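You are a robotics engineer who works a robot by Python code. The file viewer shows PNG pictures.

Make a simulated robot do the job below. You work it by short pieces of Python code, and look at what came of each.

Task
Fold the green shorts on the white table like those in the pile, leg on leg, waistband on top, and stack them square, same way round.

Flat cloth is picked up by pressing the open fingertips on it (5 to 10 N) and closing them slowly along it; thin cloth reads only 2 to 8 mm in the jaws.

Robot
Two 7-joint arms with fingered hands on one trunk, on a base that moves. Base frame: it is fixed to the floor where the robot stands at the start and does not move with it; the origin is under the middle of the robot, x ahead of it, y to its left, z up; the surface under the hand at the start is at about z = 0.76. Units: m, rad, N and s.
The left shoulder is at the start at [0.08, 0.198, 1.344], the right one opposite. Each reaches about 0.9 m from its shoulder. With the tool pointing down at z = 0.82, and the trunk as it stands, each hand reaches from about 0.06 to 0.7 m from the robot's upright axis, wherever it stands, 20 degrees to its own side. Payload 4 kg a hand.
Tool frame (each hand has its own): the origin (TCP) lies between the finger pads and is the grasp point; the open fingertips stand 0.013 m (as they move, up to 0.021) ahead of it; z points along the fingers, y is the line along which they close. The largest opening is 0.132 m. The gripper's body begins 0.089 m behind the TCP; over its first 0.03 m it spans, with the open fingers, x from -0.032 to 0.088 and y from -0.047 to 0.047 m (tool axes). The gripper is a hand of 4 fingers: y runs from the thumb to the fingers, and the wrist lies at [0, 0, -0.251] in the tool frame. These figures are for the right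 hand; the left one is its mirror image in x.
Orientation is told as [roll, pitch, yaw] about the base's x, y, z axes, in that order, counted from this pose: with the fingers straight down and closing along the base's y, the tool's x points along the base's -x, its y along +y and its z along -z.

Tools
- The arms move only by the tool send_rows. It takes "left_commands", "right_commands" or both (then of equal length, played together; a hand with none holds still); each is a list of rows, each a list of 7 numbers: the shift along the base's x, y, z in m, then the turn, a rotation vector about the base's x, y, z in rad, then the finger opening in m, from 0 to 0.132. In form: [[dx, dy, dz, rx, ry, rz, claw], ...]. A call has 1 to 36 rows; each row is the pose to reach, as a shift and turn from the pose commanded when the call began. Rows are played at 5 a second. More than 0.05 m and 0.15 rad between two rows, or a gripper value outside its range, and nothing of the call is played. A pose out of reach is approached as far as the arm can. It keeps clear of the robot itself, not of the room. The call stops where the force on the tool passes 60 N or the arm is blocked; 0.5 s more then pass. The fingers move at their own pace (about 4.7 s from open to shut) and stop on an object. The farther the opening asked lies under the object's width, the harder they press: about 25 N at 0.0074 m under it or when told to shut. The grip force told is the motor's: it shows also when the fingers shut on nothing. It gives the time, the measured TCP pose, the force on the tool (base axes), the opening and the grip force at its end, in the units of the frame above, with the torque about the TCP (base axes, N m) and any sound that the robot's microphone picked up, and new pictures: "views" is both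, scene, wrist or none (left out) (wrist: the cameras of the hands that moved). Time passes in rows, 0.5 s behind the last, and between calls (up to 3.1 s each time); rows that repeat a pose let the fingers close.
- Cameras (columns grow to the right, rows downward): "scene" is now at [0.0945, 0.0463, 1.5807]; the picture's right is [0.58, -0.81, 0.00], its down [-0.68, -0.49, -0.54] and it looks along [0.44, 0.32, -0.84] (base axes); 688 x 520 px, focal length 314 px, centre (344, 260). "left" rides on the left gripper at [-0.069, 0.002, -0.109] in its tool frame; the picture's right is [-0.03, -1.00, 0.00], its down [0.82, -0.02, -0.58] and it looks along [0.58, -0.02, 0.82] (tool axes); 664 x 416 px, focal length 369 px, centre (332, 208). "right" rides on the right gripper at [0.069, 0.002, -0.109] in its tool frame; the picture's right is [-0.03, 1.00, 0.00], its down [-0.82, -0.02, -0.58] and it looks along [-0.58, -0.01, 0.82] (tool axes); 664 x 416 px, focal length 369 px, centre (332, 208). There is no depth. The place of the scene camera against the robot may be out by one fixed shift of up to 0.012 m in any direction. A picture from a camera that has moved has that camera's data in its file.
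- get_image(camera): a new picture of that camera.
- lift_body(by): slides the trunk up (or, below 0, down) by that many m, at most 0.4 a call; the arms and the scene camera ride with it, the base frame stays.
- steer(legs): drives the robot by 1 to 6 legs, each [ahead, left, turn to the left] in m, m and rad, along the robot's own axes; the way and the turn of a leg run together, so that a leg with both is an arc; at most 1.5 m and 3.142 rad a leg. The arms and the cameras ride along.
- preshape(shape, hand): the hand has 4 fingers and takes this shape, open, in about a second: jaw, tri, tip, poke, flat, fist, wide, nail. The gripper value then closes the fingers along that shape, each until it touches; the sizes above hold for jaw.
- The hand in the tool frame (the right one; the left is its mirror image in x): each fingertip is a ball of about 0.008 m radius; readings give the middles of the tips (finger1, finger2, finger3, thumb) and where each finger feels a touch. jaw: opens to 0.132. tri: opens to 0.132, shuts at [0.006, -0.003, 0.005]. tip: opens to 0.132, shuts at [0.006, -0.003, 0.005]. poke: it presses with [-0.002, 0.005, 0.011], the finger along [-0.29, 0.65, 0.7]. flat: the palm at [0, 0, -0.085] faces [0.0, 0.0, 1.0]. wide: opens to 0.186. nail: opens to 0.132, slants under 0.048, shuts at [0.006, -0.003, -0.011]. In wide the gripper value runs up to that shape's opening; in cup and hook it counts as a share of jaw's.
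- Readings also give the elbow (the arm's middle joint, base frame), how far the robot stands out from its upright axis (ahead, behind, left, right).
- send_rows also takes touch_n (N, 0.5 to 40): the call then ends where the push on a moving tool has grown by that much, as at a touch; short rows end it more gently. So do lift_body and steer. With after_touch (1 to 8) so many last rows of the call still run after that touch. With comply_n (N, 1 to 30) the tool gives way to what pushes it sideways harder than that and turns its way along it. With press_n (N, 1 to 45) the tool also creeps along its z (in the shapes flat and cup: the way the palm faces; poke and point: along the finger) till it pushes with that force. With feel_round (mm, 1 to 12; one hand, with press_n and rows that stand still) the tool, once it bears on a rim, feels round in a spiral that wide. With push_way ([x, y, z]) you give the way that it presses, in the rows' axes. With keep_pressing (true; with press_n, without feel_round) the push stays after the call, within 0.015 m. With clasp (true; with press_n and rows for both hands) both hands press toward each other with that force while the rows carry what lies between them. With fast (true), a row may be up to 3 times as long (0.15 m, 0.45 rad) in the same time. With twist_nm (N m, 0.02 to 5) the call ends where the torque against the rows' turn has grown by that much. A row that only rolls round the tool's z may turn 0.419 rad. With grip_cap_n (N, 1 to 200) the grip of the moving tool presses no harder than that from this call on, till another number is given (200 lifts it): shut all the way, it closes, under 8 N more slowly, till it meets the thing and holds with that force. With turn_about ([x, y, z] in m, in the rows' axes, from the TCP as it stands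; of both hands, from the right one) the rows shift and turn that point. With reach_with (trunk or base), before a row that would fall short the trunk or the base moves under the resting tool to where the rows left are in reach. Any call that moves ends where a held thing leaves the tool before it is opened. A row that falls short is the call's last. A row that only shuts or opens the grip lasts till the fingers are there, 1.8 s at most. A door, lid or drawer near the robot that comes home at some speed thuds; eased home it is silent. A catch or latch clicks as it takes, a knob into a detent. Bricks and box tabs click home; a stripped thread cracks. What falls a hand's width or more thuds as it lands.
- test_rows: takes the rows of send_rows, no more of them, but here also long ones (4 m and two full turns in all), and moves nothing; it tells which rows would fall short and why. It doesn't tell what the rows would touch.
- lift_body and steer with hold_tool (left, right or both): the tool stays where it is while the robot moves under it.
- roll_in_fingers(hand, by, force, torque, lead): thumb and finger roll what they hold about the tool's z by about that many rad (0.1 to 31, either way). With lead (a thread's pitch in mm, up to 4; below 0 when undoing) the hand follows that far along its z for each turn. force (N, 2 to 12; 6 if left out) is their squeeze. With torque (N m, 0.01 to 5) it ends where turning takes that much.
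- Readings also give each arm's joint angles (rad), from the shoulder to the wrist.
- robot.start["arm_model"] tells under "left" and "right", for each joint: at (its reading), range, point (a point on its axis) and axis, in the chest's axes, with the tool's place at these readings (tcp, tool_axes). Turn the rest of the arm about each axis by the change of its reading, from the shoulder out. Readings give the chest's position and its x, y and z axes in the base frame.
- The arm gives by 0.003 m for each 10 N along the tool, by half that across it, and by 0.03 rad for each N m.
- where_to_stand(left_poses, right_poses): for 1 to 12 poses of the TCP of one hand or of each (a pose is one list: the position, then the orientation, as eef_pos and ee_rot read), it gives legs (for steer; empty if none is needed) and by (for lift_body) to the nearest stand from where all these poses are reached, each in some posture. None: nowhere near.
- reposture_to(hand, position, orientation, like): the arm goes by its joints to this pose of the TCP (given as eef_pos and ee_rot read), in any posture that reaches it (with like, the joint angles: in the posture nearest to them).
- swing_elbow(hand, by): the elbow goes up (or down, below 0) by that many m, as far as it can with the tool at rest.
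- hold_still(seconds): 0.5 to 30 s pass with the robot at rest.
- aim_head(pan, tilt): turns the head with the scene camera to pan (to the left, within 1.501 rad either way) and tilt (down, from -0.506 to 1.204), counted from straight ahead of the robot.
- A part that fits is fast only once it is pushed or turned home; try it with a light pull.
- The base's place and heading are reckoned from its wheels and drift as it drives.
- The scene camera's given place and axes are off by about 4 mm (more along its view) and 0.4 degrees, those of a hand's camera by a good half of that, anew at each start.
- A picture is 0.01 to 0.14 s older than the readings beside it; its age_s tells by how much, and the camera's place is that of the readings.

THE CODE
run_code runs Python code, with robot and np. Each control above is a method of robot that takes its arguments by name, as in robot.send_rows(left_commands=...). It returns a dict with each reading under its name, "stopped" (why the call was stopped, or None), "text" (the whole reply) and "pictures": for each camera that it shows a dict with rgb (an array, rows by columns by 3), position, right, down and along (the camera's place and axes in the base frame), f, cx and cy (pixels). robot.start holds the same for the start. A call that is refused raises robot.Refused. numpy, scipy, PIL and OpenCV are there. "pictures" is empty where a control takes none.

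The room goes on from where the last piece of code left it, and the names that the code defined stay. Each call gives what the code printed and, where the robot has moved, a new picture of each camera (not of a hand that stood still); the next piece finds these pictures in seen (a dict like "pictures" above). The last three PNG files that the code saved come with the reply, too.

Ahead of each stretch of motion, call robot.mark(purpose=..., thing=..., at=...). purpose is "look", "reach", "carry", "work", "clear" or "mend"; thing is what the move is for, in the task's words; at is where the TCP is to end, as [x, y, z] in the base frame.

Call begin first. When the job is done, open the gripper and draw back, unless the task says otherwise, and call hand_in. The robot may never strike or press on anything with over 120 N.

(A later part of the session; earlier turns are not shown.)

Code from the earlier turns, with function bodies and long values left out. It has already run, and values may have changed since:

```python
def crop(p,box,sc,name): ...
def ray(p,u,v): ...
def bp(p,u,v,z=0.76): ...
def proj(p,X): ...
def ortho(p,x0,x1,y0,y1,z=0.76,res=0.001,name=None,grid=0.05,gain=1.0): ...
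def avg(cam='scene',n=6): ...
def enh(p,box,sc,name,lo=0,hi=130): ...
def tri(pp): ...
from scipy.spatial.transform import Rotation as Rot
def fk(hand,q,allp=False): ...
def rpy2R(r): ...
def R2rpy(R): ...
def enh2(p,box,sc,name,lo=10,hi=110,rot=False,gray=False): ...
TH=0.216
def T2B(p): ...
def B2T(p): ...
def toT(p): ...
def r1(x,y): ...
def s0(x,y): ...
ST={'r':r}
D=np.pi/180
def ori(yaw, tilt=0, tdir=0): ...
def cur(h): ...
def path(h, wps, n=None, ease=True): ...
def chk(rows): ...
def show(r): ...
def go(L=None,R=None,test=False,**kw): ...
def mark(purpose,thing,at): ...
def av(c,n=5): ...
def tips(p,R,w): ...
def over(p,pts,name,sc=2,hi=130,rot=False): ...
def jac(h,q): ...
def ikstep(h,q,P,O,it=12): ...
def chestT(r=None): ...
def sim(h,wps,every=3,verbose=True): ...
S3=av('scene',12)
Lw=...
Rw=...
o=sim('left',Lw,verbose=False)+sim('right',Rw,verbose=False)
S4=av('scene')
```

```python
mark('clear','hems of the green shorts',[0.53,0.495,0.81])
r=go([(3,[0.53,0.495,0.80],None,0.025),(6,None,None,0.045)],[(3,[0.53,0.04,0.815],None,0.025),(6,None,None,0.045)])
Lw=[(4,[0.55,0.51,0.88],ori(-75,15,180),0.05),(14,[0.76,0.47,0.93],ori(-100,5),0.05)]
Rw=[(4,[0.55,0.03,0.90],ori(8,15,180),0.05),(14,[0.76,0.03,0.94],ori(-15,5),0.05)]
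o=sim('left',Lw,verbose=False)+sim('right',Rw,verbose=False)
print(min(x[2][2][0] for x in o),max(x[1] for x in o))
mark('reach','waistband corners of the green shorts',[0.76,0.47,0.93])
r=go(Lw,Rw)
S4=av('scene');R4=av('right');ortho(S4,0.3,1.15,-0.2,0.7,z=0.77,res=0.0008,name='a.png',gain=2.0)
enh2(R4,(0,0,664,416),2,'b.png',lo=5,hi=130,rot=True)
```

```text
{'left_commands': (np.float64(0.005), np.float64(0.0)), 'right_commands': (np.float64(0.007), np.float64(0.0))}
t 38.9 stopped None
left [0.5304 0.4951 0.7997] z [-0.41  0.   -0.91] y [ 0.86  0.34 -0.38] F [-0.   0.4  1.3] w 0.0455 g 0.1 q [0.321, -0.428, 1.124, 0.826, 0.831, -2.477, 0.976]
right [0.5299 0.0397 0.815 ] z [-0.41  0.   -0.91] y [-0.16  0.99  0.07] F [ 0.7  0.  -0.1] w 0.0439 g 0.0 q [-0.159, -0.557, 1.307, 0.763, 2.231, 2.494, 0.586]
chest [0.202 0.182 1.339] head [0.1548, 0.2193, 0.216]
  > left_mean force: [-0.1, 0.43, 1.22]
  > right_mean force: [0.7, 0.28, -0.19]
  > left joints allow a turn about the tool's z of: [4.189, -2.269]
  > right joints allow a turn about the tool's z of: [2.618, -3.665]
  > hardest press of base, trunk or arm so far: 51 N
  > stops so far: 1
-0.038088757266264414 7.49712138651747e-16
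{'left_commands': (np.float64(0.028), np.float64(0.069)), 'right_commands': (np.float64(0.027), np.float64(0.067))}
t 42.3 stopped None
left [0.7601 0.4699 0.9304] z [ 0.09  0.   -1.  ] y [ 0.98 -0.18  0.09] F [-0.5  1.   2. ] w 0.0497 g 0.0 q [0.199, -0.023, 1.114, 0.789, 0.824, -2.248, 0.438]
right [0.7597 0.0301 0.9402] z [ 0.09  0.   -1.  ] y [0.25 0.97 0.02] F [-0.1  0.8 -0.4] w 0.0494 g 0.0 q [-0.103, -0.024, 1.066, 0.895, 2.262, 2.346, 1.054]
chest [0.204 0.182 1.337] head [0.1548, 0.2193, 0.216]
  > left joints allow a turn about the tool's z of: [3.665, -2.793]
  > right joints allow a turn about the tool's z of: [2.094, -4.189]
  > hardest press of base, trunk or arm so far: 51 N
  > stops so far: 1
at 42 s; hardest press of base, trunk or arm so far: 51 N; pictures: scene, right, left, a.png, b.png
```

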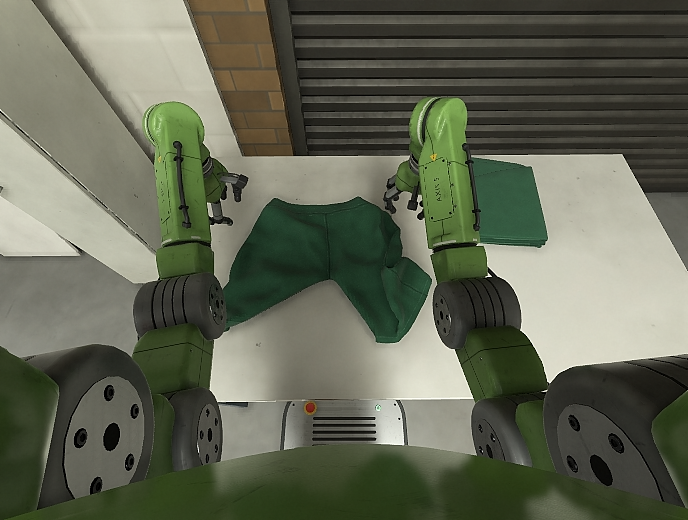

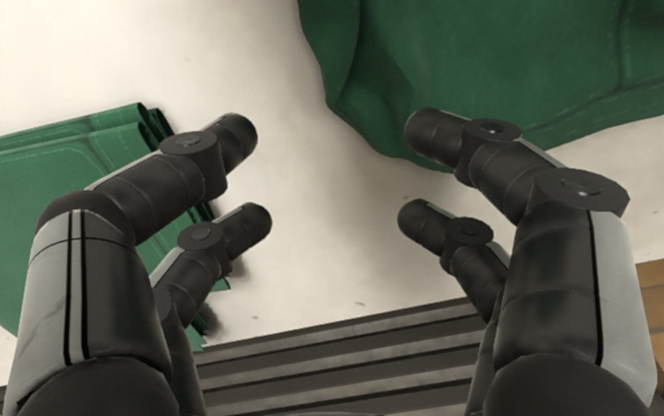

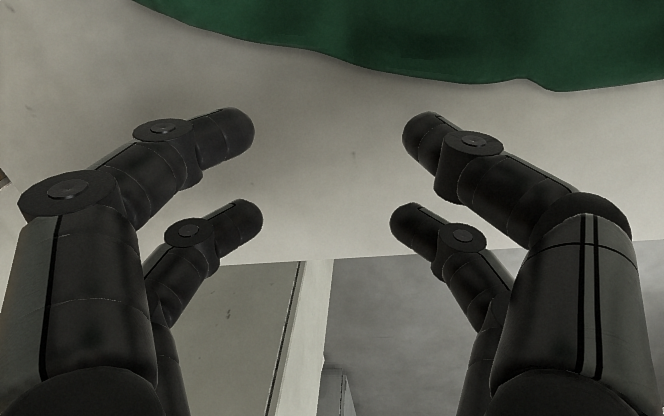

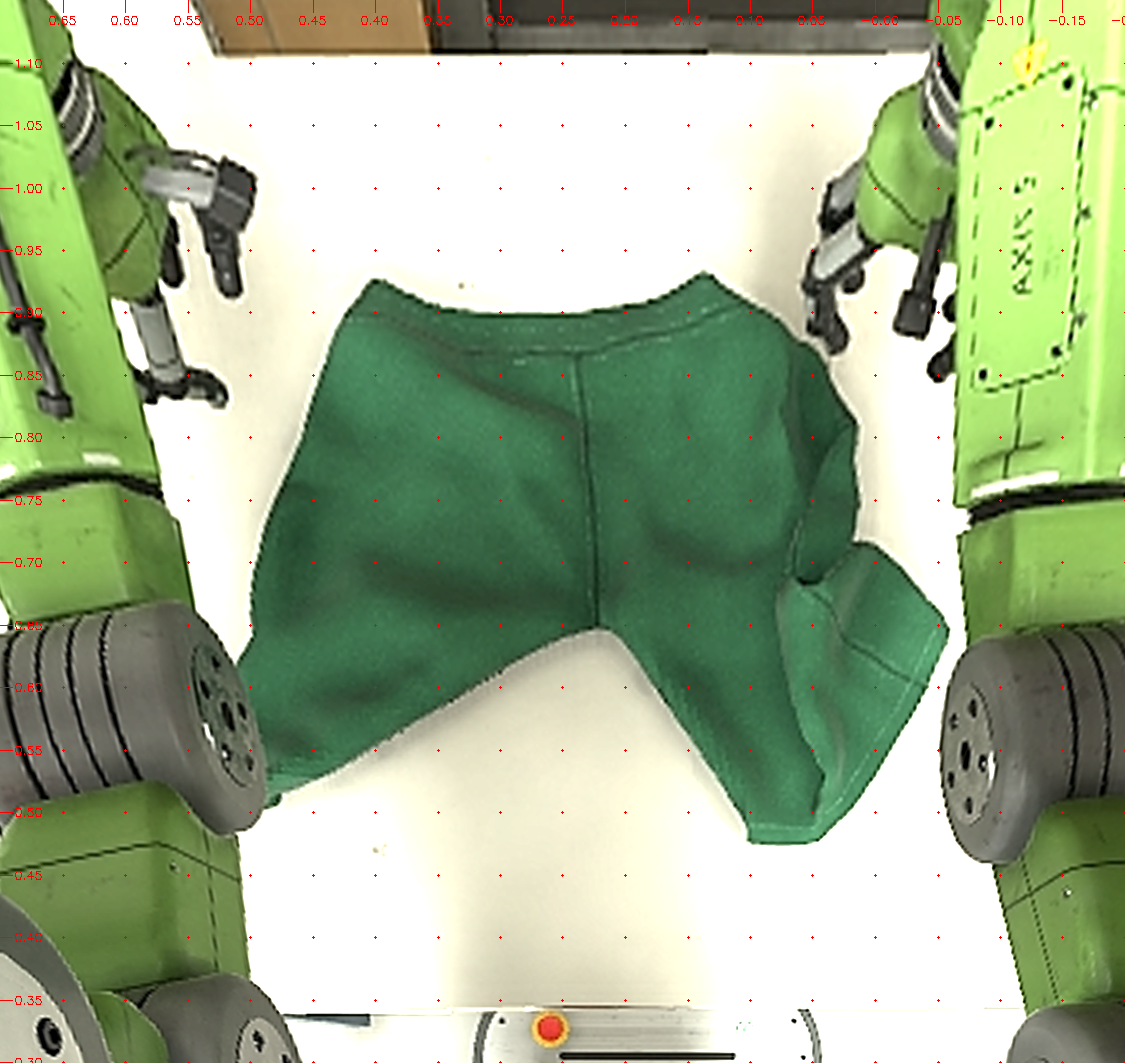

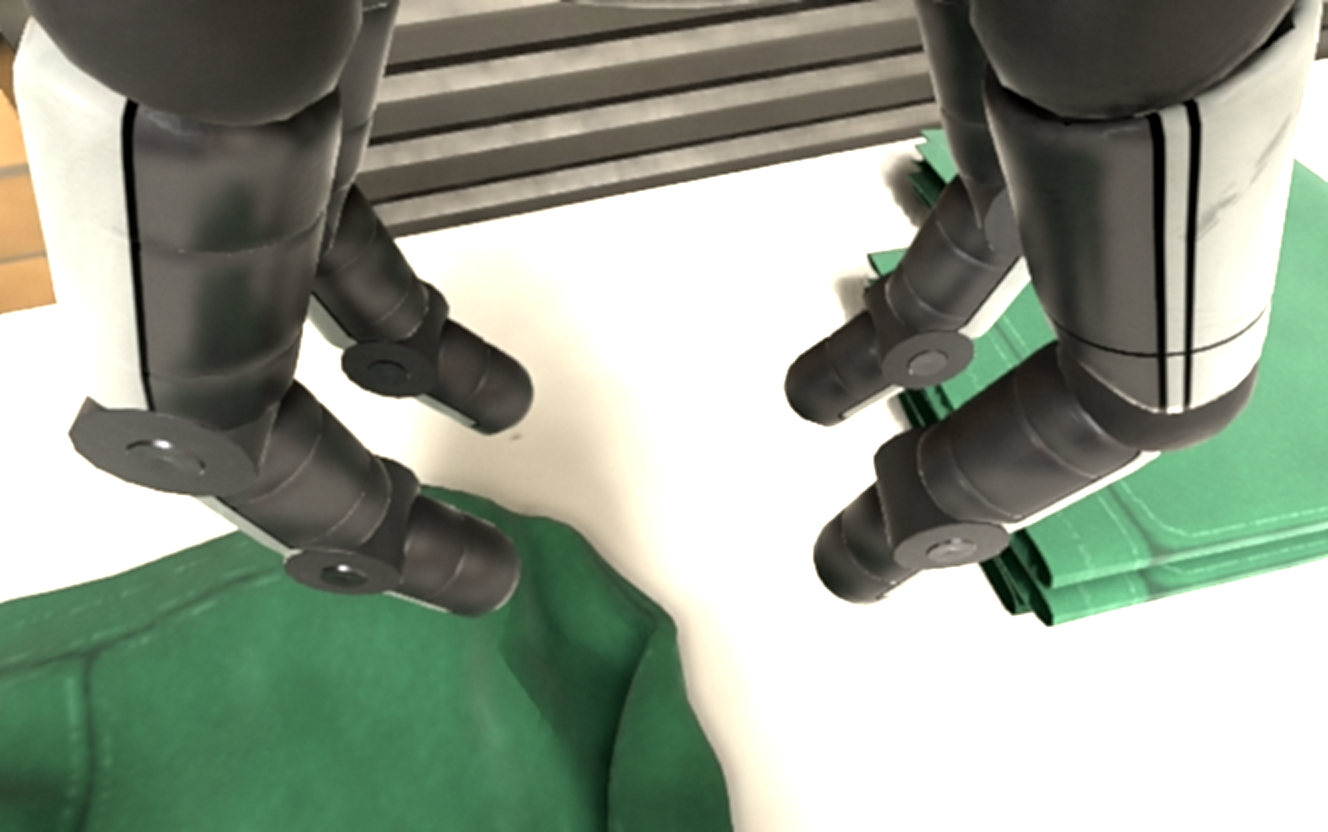

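```python
def safe(Lw=None,Rw=None):
    ok=True;O={}
    for h,w in (('left',Lw),('right',Rw)):
        if not w: continue
        o=sim(h,w,verbose=False);O[h]=o
        # clearance of the upper arm's end from the column corner (touch was at about 0)
        cl=min(max(x[2][2][0]+0.04,abs(x[2][2][1])-0.24) for x in o);e=max(x[1] for x in o)
        print(h,'column clearance %.3f'%cl,'ik err %.4f'%e,'lowest elbow %.2f'%(min(x[2][3][2] for x in o)+chestT()[0][2]),'end q',o[-1][0].round(2))
        ok&=cl>0.018 and e<0.003
    if len(O)==2:
        d=9
        for i in range(max(len(O['left']),len(O['right']))):
            S=[]
            for h in O:
                q,e,pt=O[h][min(i,len(O[h])-1)];P,R=fk(h,q)
                k=[pt[2],pt[3],pt[4],pt[5],P-0.11*R[:,2]]
                S.append(np.concatenate([np.linspace(k[j],k[j+1],8) for j in range(4)]))
            d=min(d,np.linalg.norm(S[0][:,None]-S[1][None],axis=2).min())
        print('arm to arm %.3f'%d);ok&=d>0.145
    return ok
def drive(da,db,dth=0.0,**kw):
    h=ST['r']['robot x, y, heading'][2]-TH
    w=dth*D;v=Rot.from_euler('z',-(h+w/2)).apply([da,db,0])/np.sinc(w/2/np.pi)
    r=robot.steer(legs=[[float(v[0]),float(v[1]),float(w)]],**kw);ST['r']=r;show(r);return r
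mark('reach','waistband corners of the green shorts',[0.88,0.10,0.94])
r=drive(0.12,0.07)
S5=av('scene');R5=av('right')
enh2(R5,(0,0,664,416),2,'b.png',lo=5,hi=130,rot=True)
enh2(S5,(250,200,450,330),6,'a.png',lo=20,hi=100)
```

```text
t 44.3 stopped None
left [0.8803 0.5406 0.9293] z [ 0.09  0.   -1.  ] y [ 0.98 -0.17  0.08] F [ 0.2  0.6 -0.7] w 0.0497 g 0.0 q [0.199, -0.028, 1.115, 0.791, 0.824, -2.246, 0.44]
right [0.8806 0.1013 0.94  ] z [ 0.09  0.   -1.  ] y [0.25 0.97 0.02] F [-0.3  0.3 -0.2] w 0.0494 g 0.0 q [-0.103, -0.024, 1.066, 0.897, 2.26, 2.346, 1.054]
chest [0.325 0.253 1.337] head [0.2541, 0.312, 0.214]
  > hardest press of base, trunk or arm so far: 51 N
  > stops so far: 1
at 44 s; hardest press of base, trunk or arm so far: 51 N; pictures: scene, right, left, b.png, a.png
```

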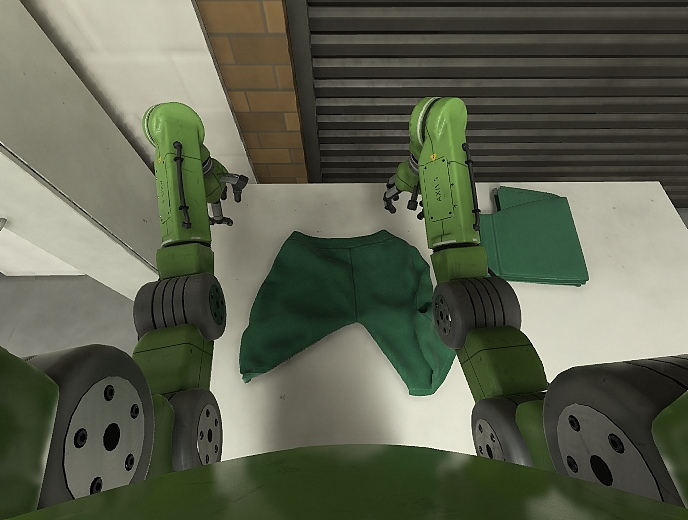

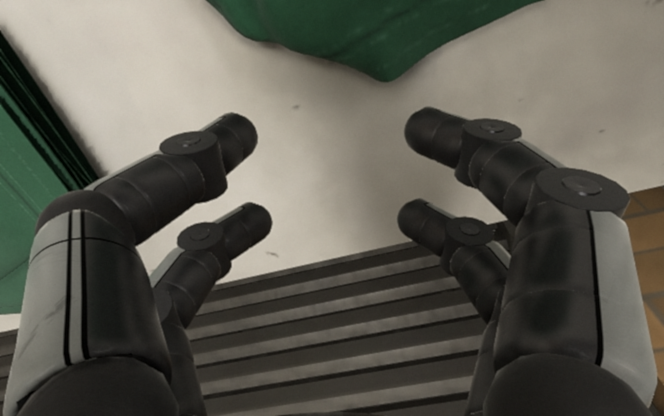

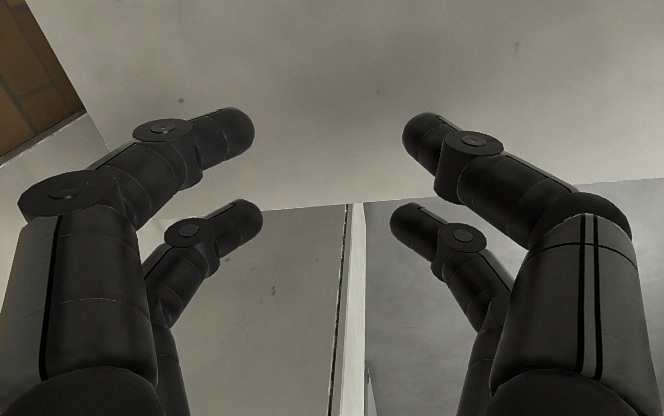

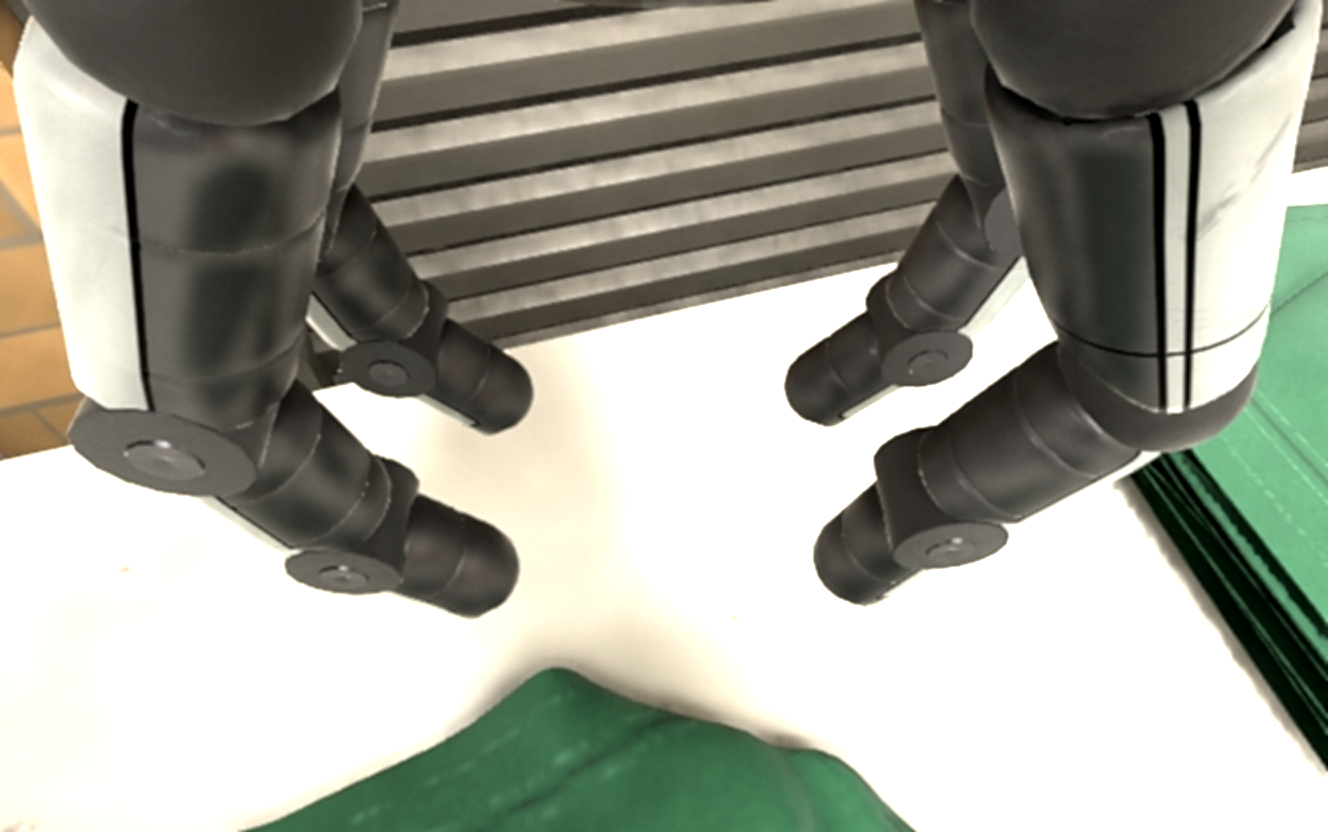

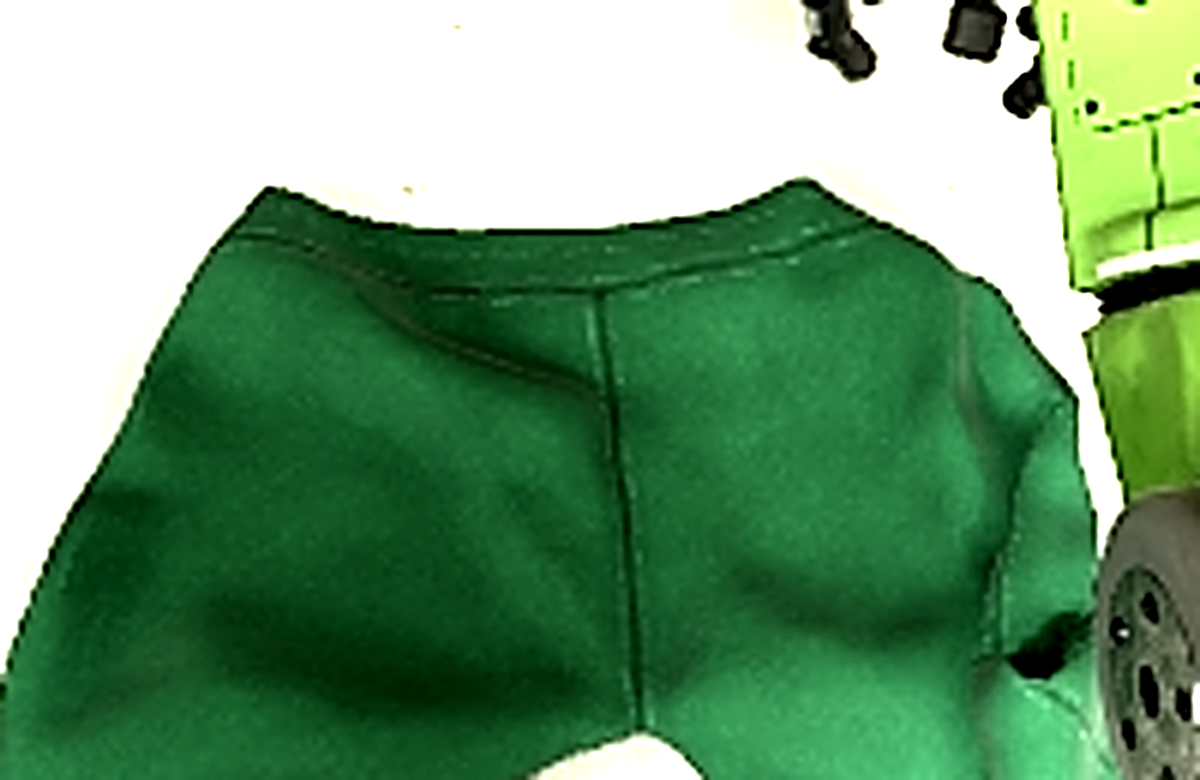

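```python
print(tri([(R5,387,82),(S5,383.3,229.2),(S4,358.5,197)]))
print(tri([(S5,250+270/6-.5,200+186/6-.5),(S4,275,197.5)]))
Lw=[(12,[0.90,0.425,0.885],ori(-112,0),0.05)]
Rw=[(16,[0.93,0.07,0.885],ori(112,0),0.05)]
if safe(Lw,Rw):
    mark('reach','waistband corners of the green shorts',[0.93,0.07,0.885])
    r=go(Lw,Rw)
    L6,R6=av('left',8),av('right',8)
    enh2(L6,(0,0,664,416),2,'a.png',lo=5,hi=110)
    enh2(R6,(0,0,664,416),2,'b.png',lo=5,hi=120)
```

```text
(array([0.9112073 , 0.13695255, 0.79431345]), [array([1.2, 1.9]), array([0.4, 0.8]), array([-0.2, -0.3])])
(array([0.91987517, 0.3966956 , 0.77917548]), [array([ 0.2, -0.1]), array([-0.2,  0.1])])
left column clearance 0.116 ik err 0.0000 lowest elbow 1.12 end q [-0.05  0.15  0.92  0.66  0.75 -2.15  0.41]
right column clearance 0.116 ik err 0.0000 lowest elbow 1.12 end q [-0.03  0.31  0.96  0.35  2.49  1.97 -1.  ]
arm to arm 0.352
{'left_commands': (np.float64(0.014), np.float64(0.025)), 'right_commands': (np.float64(0.007), np.float64(0.207))}
Traceback (most recent call last):
  File "code21", line 8, in <module>
    r=go(Lw,Rw)
  File "code8", line 59, in go
    r=robot.send_rows(**al,**kw);ST['r']=r
Refused: row 5 steps farther than a row can; nothing moved
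at 44 s; hardest press of base, trunk or arm so far: 51 N; pictures: scene
```

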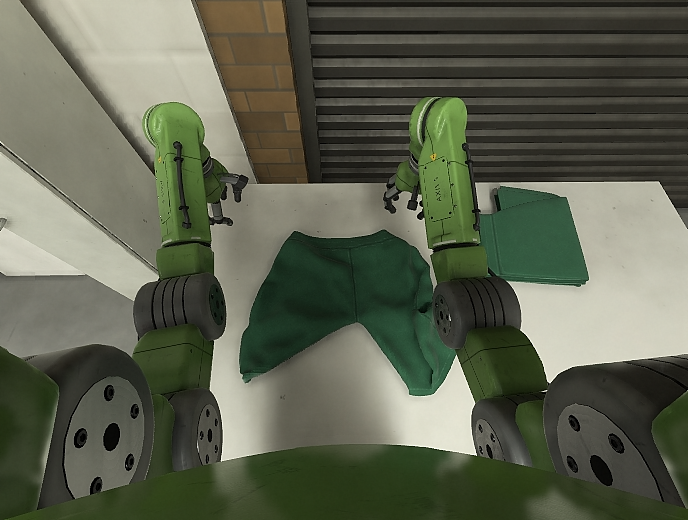

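```python
Lw=[(14,[0.90,0.425,0.885],ori(-112,0),0.05)]
Rw=[(18,[0.93,0.07,0.885],ori(112,0),0.05)]
r=go(Lw,Rw,ease=False)
L6,R6=av('left',8),av('right',8)
enh2(L6,(0,0,664,416),2,'a.png',lo=5,hi=110)
enh2(R6,(0,0,664,416),2,'b.png',lo=5,hi=120)
```

```text
{'left_commands': (np.float64(0.009), np.float64(0.016)), 'right_commands': (np.float64(0.004), np.float64(0.137))}
t 48.6 stopped None
left [0.8993 0.4239 0.8855] z [-0.  0. -1.] y [ 0.93 -0.37 -0.  ] F [-1.1  1.6  0.2] w 0.0497 g 0.0 q [-0.049, 0.145, 0.939, 0.641, 0.738, -2.138, 0.41]
right [0.9297 0.0692 0.8854] z [-0.  0. -1.] y [-0.93 -0.37 -0.  ] F [0.  0.  1.7] w 0.0494 g 0.1 q [-0.03, 0.302, 0.927, 0.396, 2.489, 1.986, -1.007]
chest [0.324 0.252 1.34 ] head [0.2539, 0.3119, 0.214]
  > left joints allow a turn about the tool's z of: [3.491, -2.618]
  > right joints allow a turn about the tool's z of: [4.189, -2.094]
  > hardest press of base, trunk or arm so far: 51 N
  > stops so far: 1
at 49 s; hardest press of base, trunk or arm so far: 51 N; pictures: scene, right, left, a.png, b.png
```

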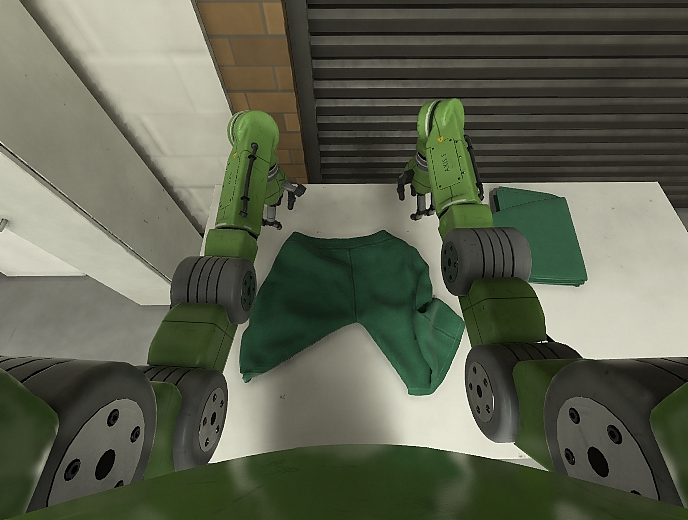

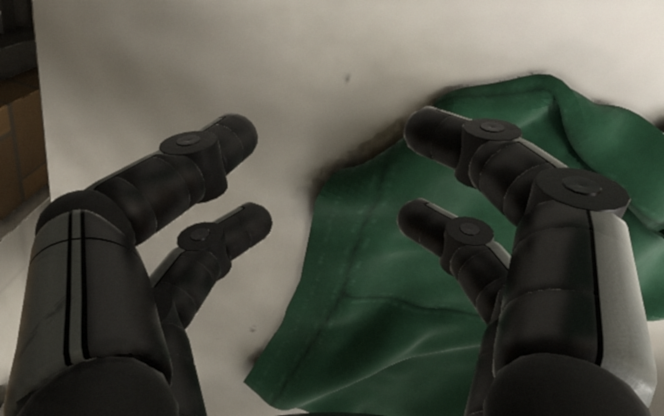

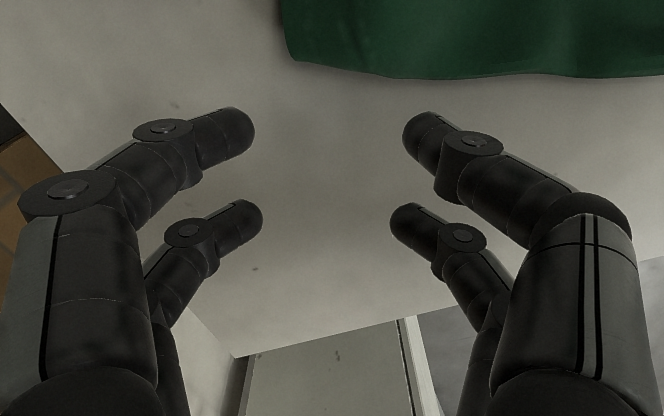

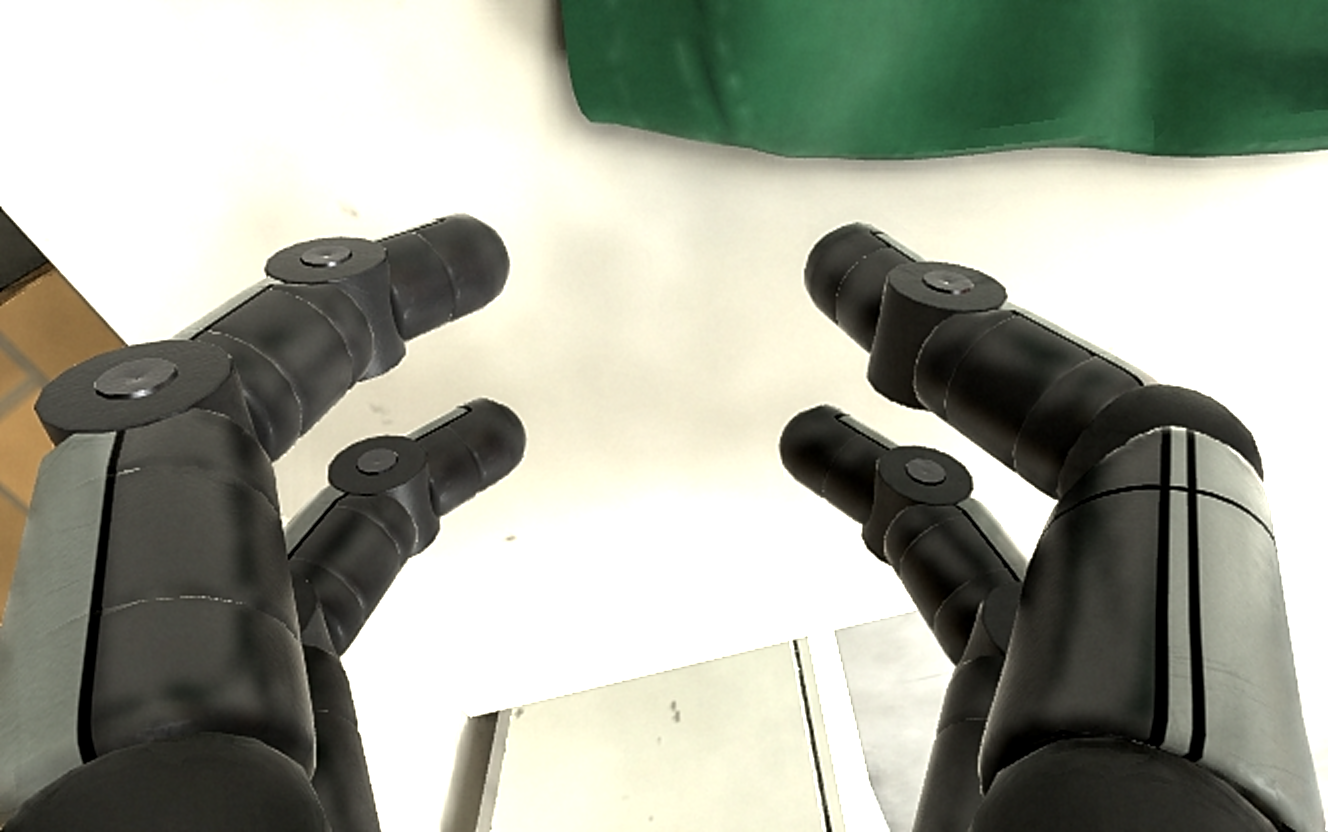

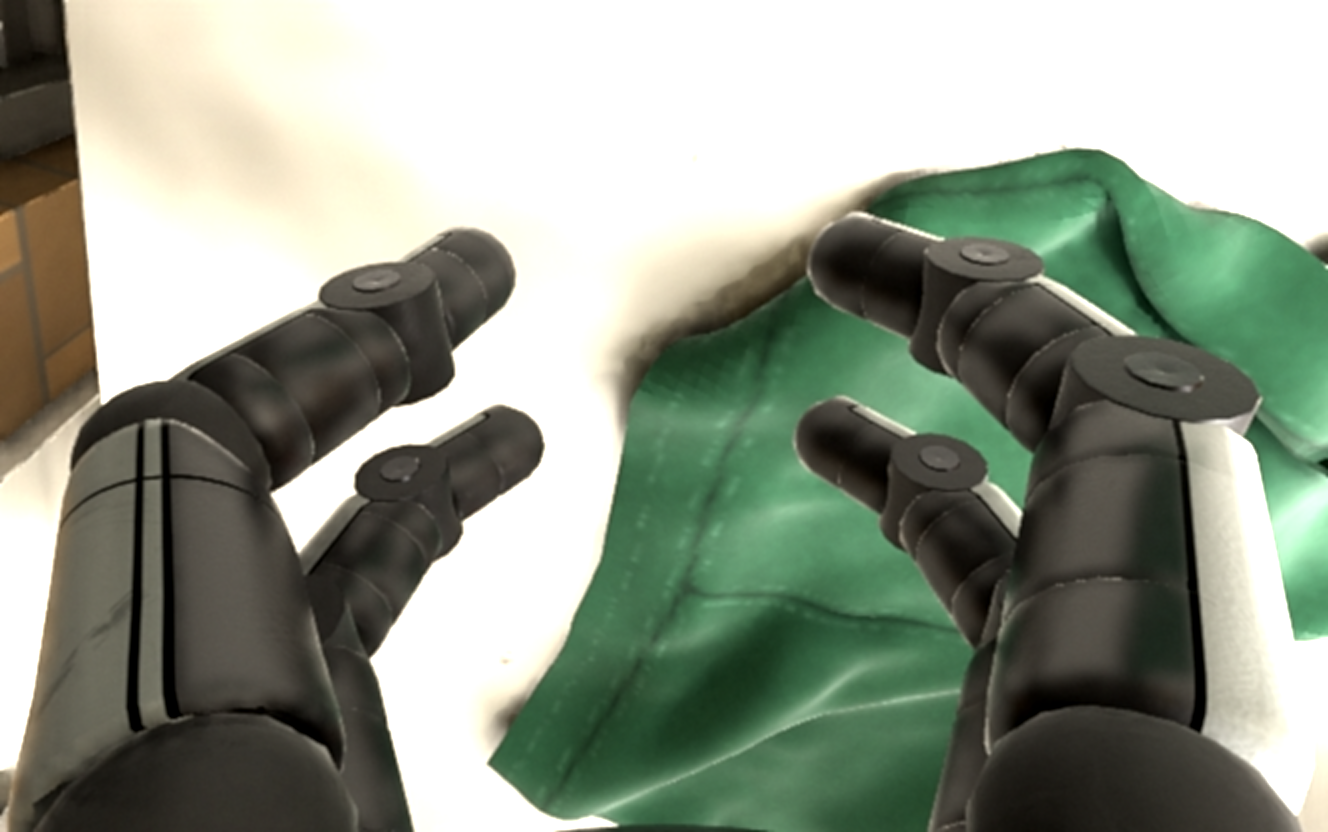

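```python
S6=av('scene',8)
print(tri([(L6,294,61),(R6,244,382),(S6,294.5,230.5)]))
pl=tips([0.877,0.385,0.778],ori(-112),0.045)
over(L6,pl,'a.png',hi=110);over(R6,pl,'b.png',hi=120)
ortho(S6,0.7,1.0,0.0,0.55,z=0.78,res=0.0005,name='c.png',gain=2.5)
```

```text
(array([0.91269521, 0.3968243 , 0.78292579]), [array([-2.5, -5.7]), array([-5. ,  3.1]), array([-0.3,  1.7])])
at 49 s; hardest press of base, trunk or arm so far: 51 N; pictures: a.png, b.png, c.png
```

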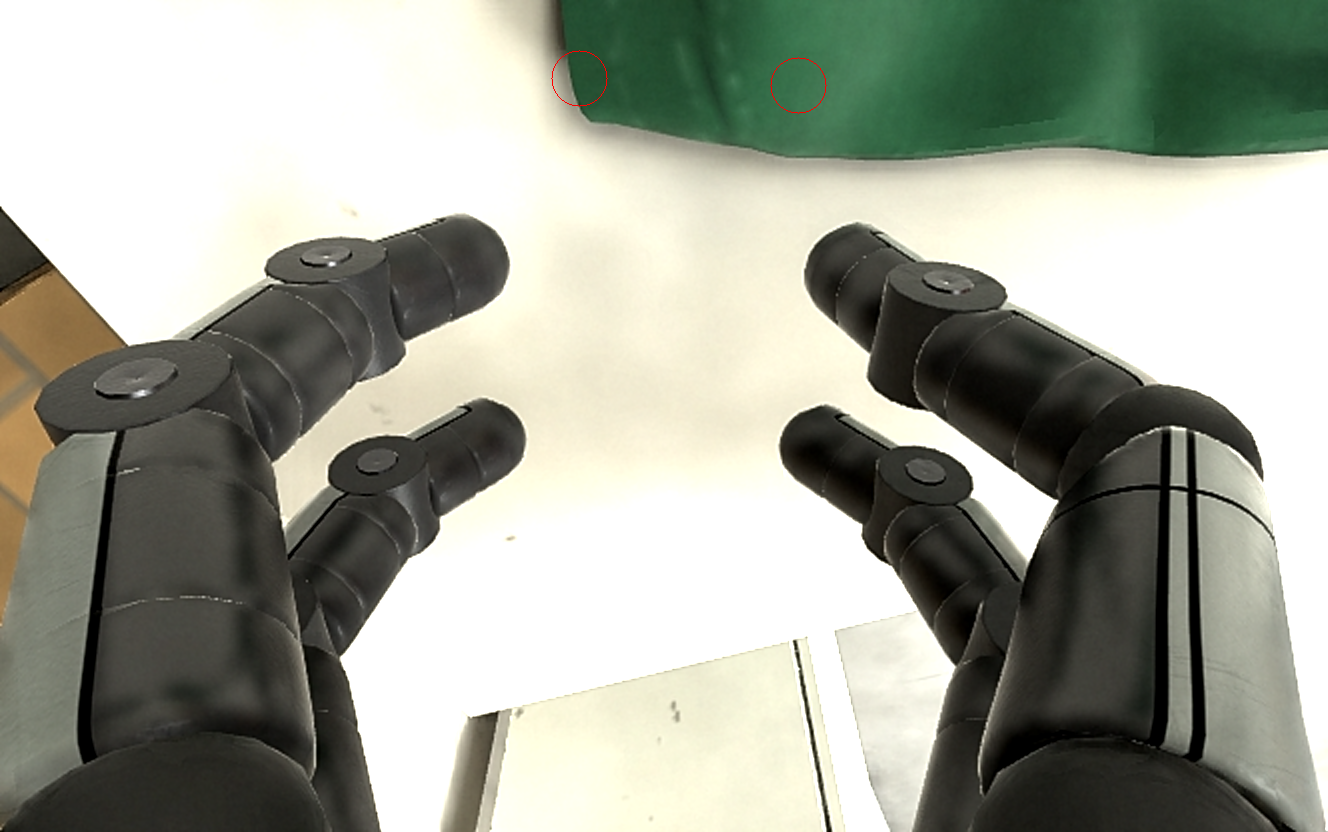

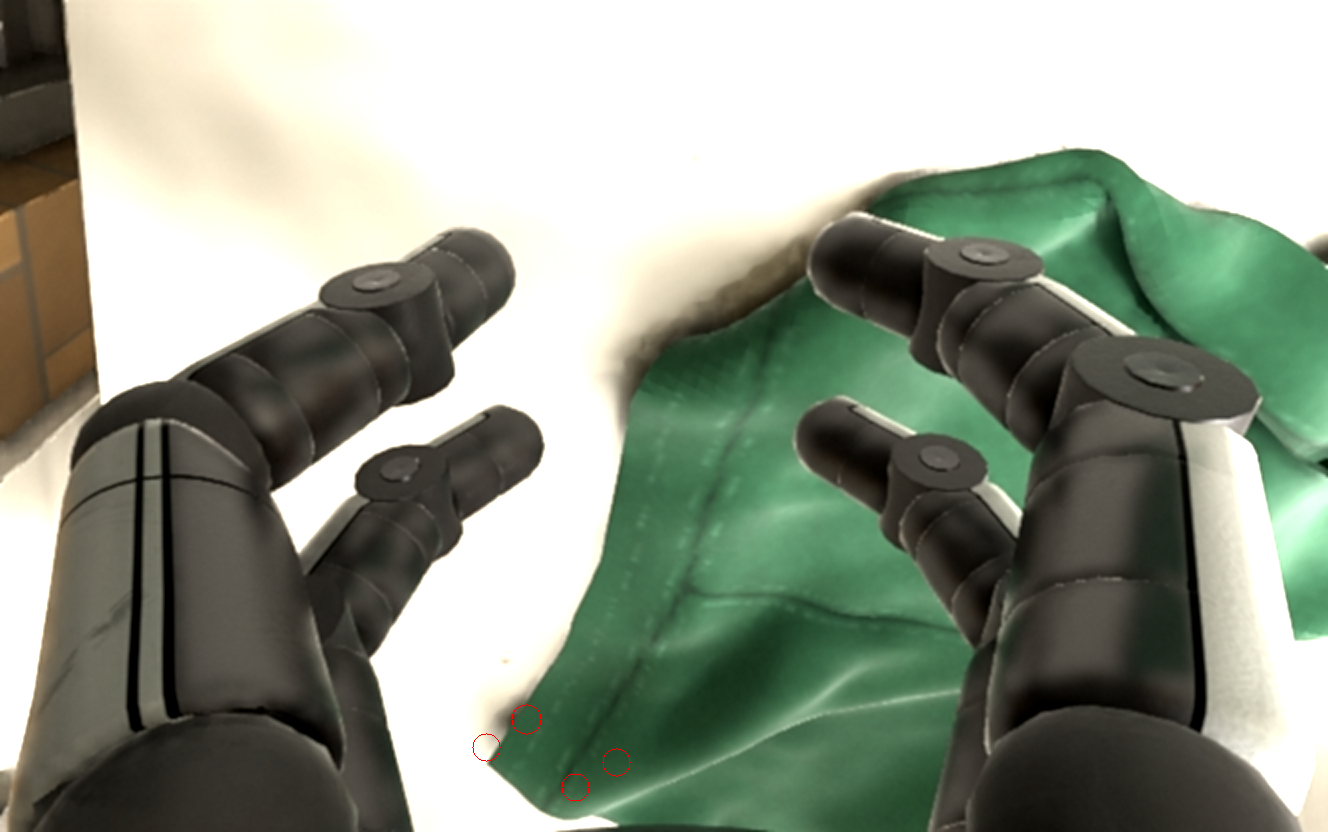

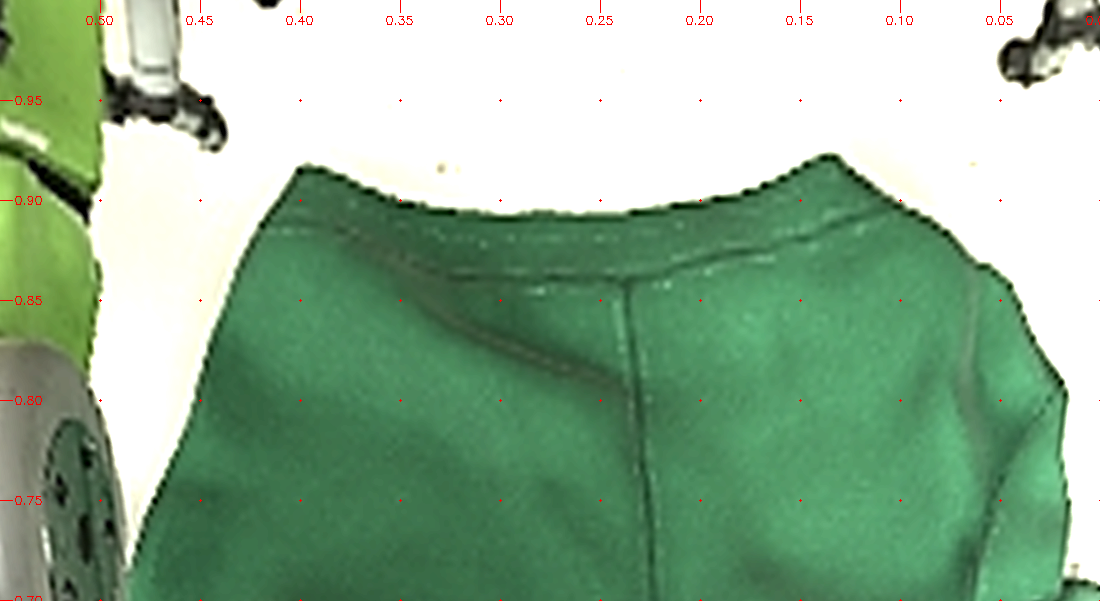

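```python
def brief(r):
    for h in ['left','right']:
        print(h,B2T(r[h+'_eef_pos']).round(4),'F',B2T(r[h+'_ft_force']).round(1),'w',r[h+'_grip_width'],'g',r[h+'_grip_force'],end=' | ')
    print('t',r['time_s'],r['stopped'],[l for l in r['text'].split('\n') if 'leant' in l or 'sound' in l or 'short' in l or 'left the' in l or 'slip' in l])
show_full=show
show=brief
mark('reach','left waistband corner',[0.871,0.389,0.777])
r=go([(3,[0.876,0.395,0.84],None,0.045),(7,[0.871,0.389,0.786],None,0.045)])
r=go([(6,None,None,None)],press_n=7)
mark('work','left waistband corner',[0.871,0.389,0.777])
r=go([(8,None,None,0.0),(10,None,None,0.0)],press_n=7)
```

```text
{'left_commands': (np.float64(0.024), np.float64(0.0))}
left [0.8705 0.389  0.7859] F [0.2 1.4 1.3] w 0.0434 g 0.0 | right [0.9298 0.0691 0.8853] F [-0.   0.4  1.7] w 0.0494 g 0.1 | t 50.5 None []
{'left_commands': (np.float64(0.0), np.float64(0.0))}
left [0.8707 0.389  0.7768] F [2.4 5.7 2.1] w 0.0442 g 0.1 | right [0.9296 0.0692 0.8854] F [0.1 0.6 1.7] w 0.0494 g 0.2 | t 52.2 None []
{'left_commands': (np.float64(0.0), np.float64(0.0))}
left [0.8717 0.3885 0.7745] F [0.7 1.7 6.6] w 0.0112 g 24.6 | right [0.9298 0.0698 0.8856] F [ 0.3 -0.3  0.9] w 0.0494 g 0.0 | t 56.7 None []
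at 57 s; hardest press of base, trunk or arm so far: 51 N; pictures: scene, left
```

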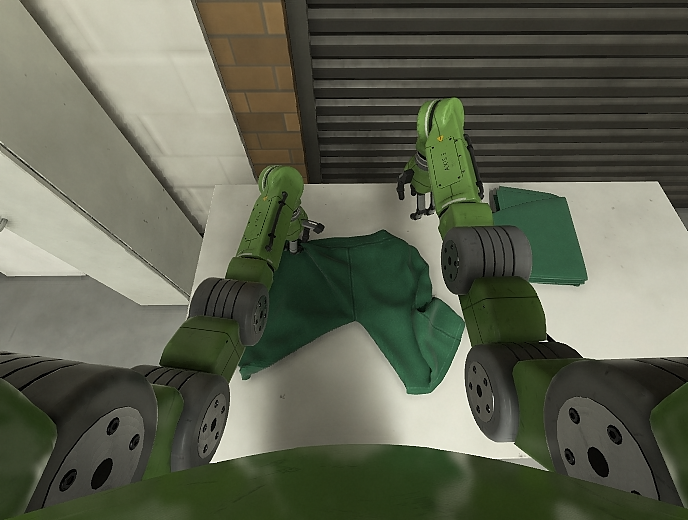

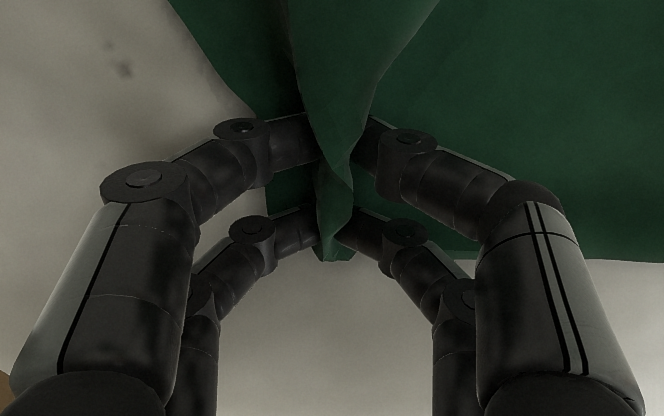

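```python
Lw=[(2,[0.872,0.395,0.79],None,None),(10,[0.885,0.50,0.795],ori(-98),None)]
Rw=[(10,[0.93,0.12,0.88],ori(105),None)]
if safe(Lw,Rw):
    mark('work','waistband of the green shorts',[0.885,0.50,0.795])
    r=go(Lw,Rw)
    S7,R7=av('scene'),av('right')
    enh2(R7,(0,0,664,416),2,'b.png',lo=5,hi=120)
    ortho(S7,0.4,1.0,-0.1,0.65,z=0.78,res=0.0006,name='c.png',gain=2.3)
```

```text
left column clearance 0.137 ik err 0.0000 lowest elbow 1.09 end q [ 0.11  0.17  0.72  0.63  0.58 -1.84  0.34]
right column clearance 0.171 ik err 0.0000 lowest elbow 1.16 end q [-0.13  0.35  0.87  0.39  2.5   1.96 -0.78]
arm to arm 0.324
{'left_commands': (np.float64(0.017), np.float64(0.04)), 'right_commands': (np.float64(0.007), np.float64(0.016))}
left [0.8844 0.501  0.7926] F [-0.5 -0.3  0.2] w 0.0109 g 25.0 | right [0.9305 0.12   0.8795] F [-0.8 -0.3 -0.1] w 0.0494 g 0.0 | t 59.5 None []
at 59 s; hardest press of base, trunk or arm so far: 51 N; pictures: scene, right, left, b.png, c.png
```

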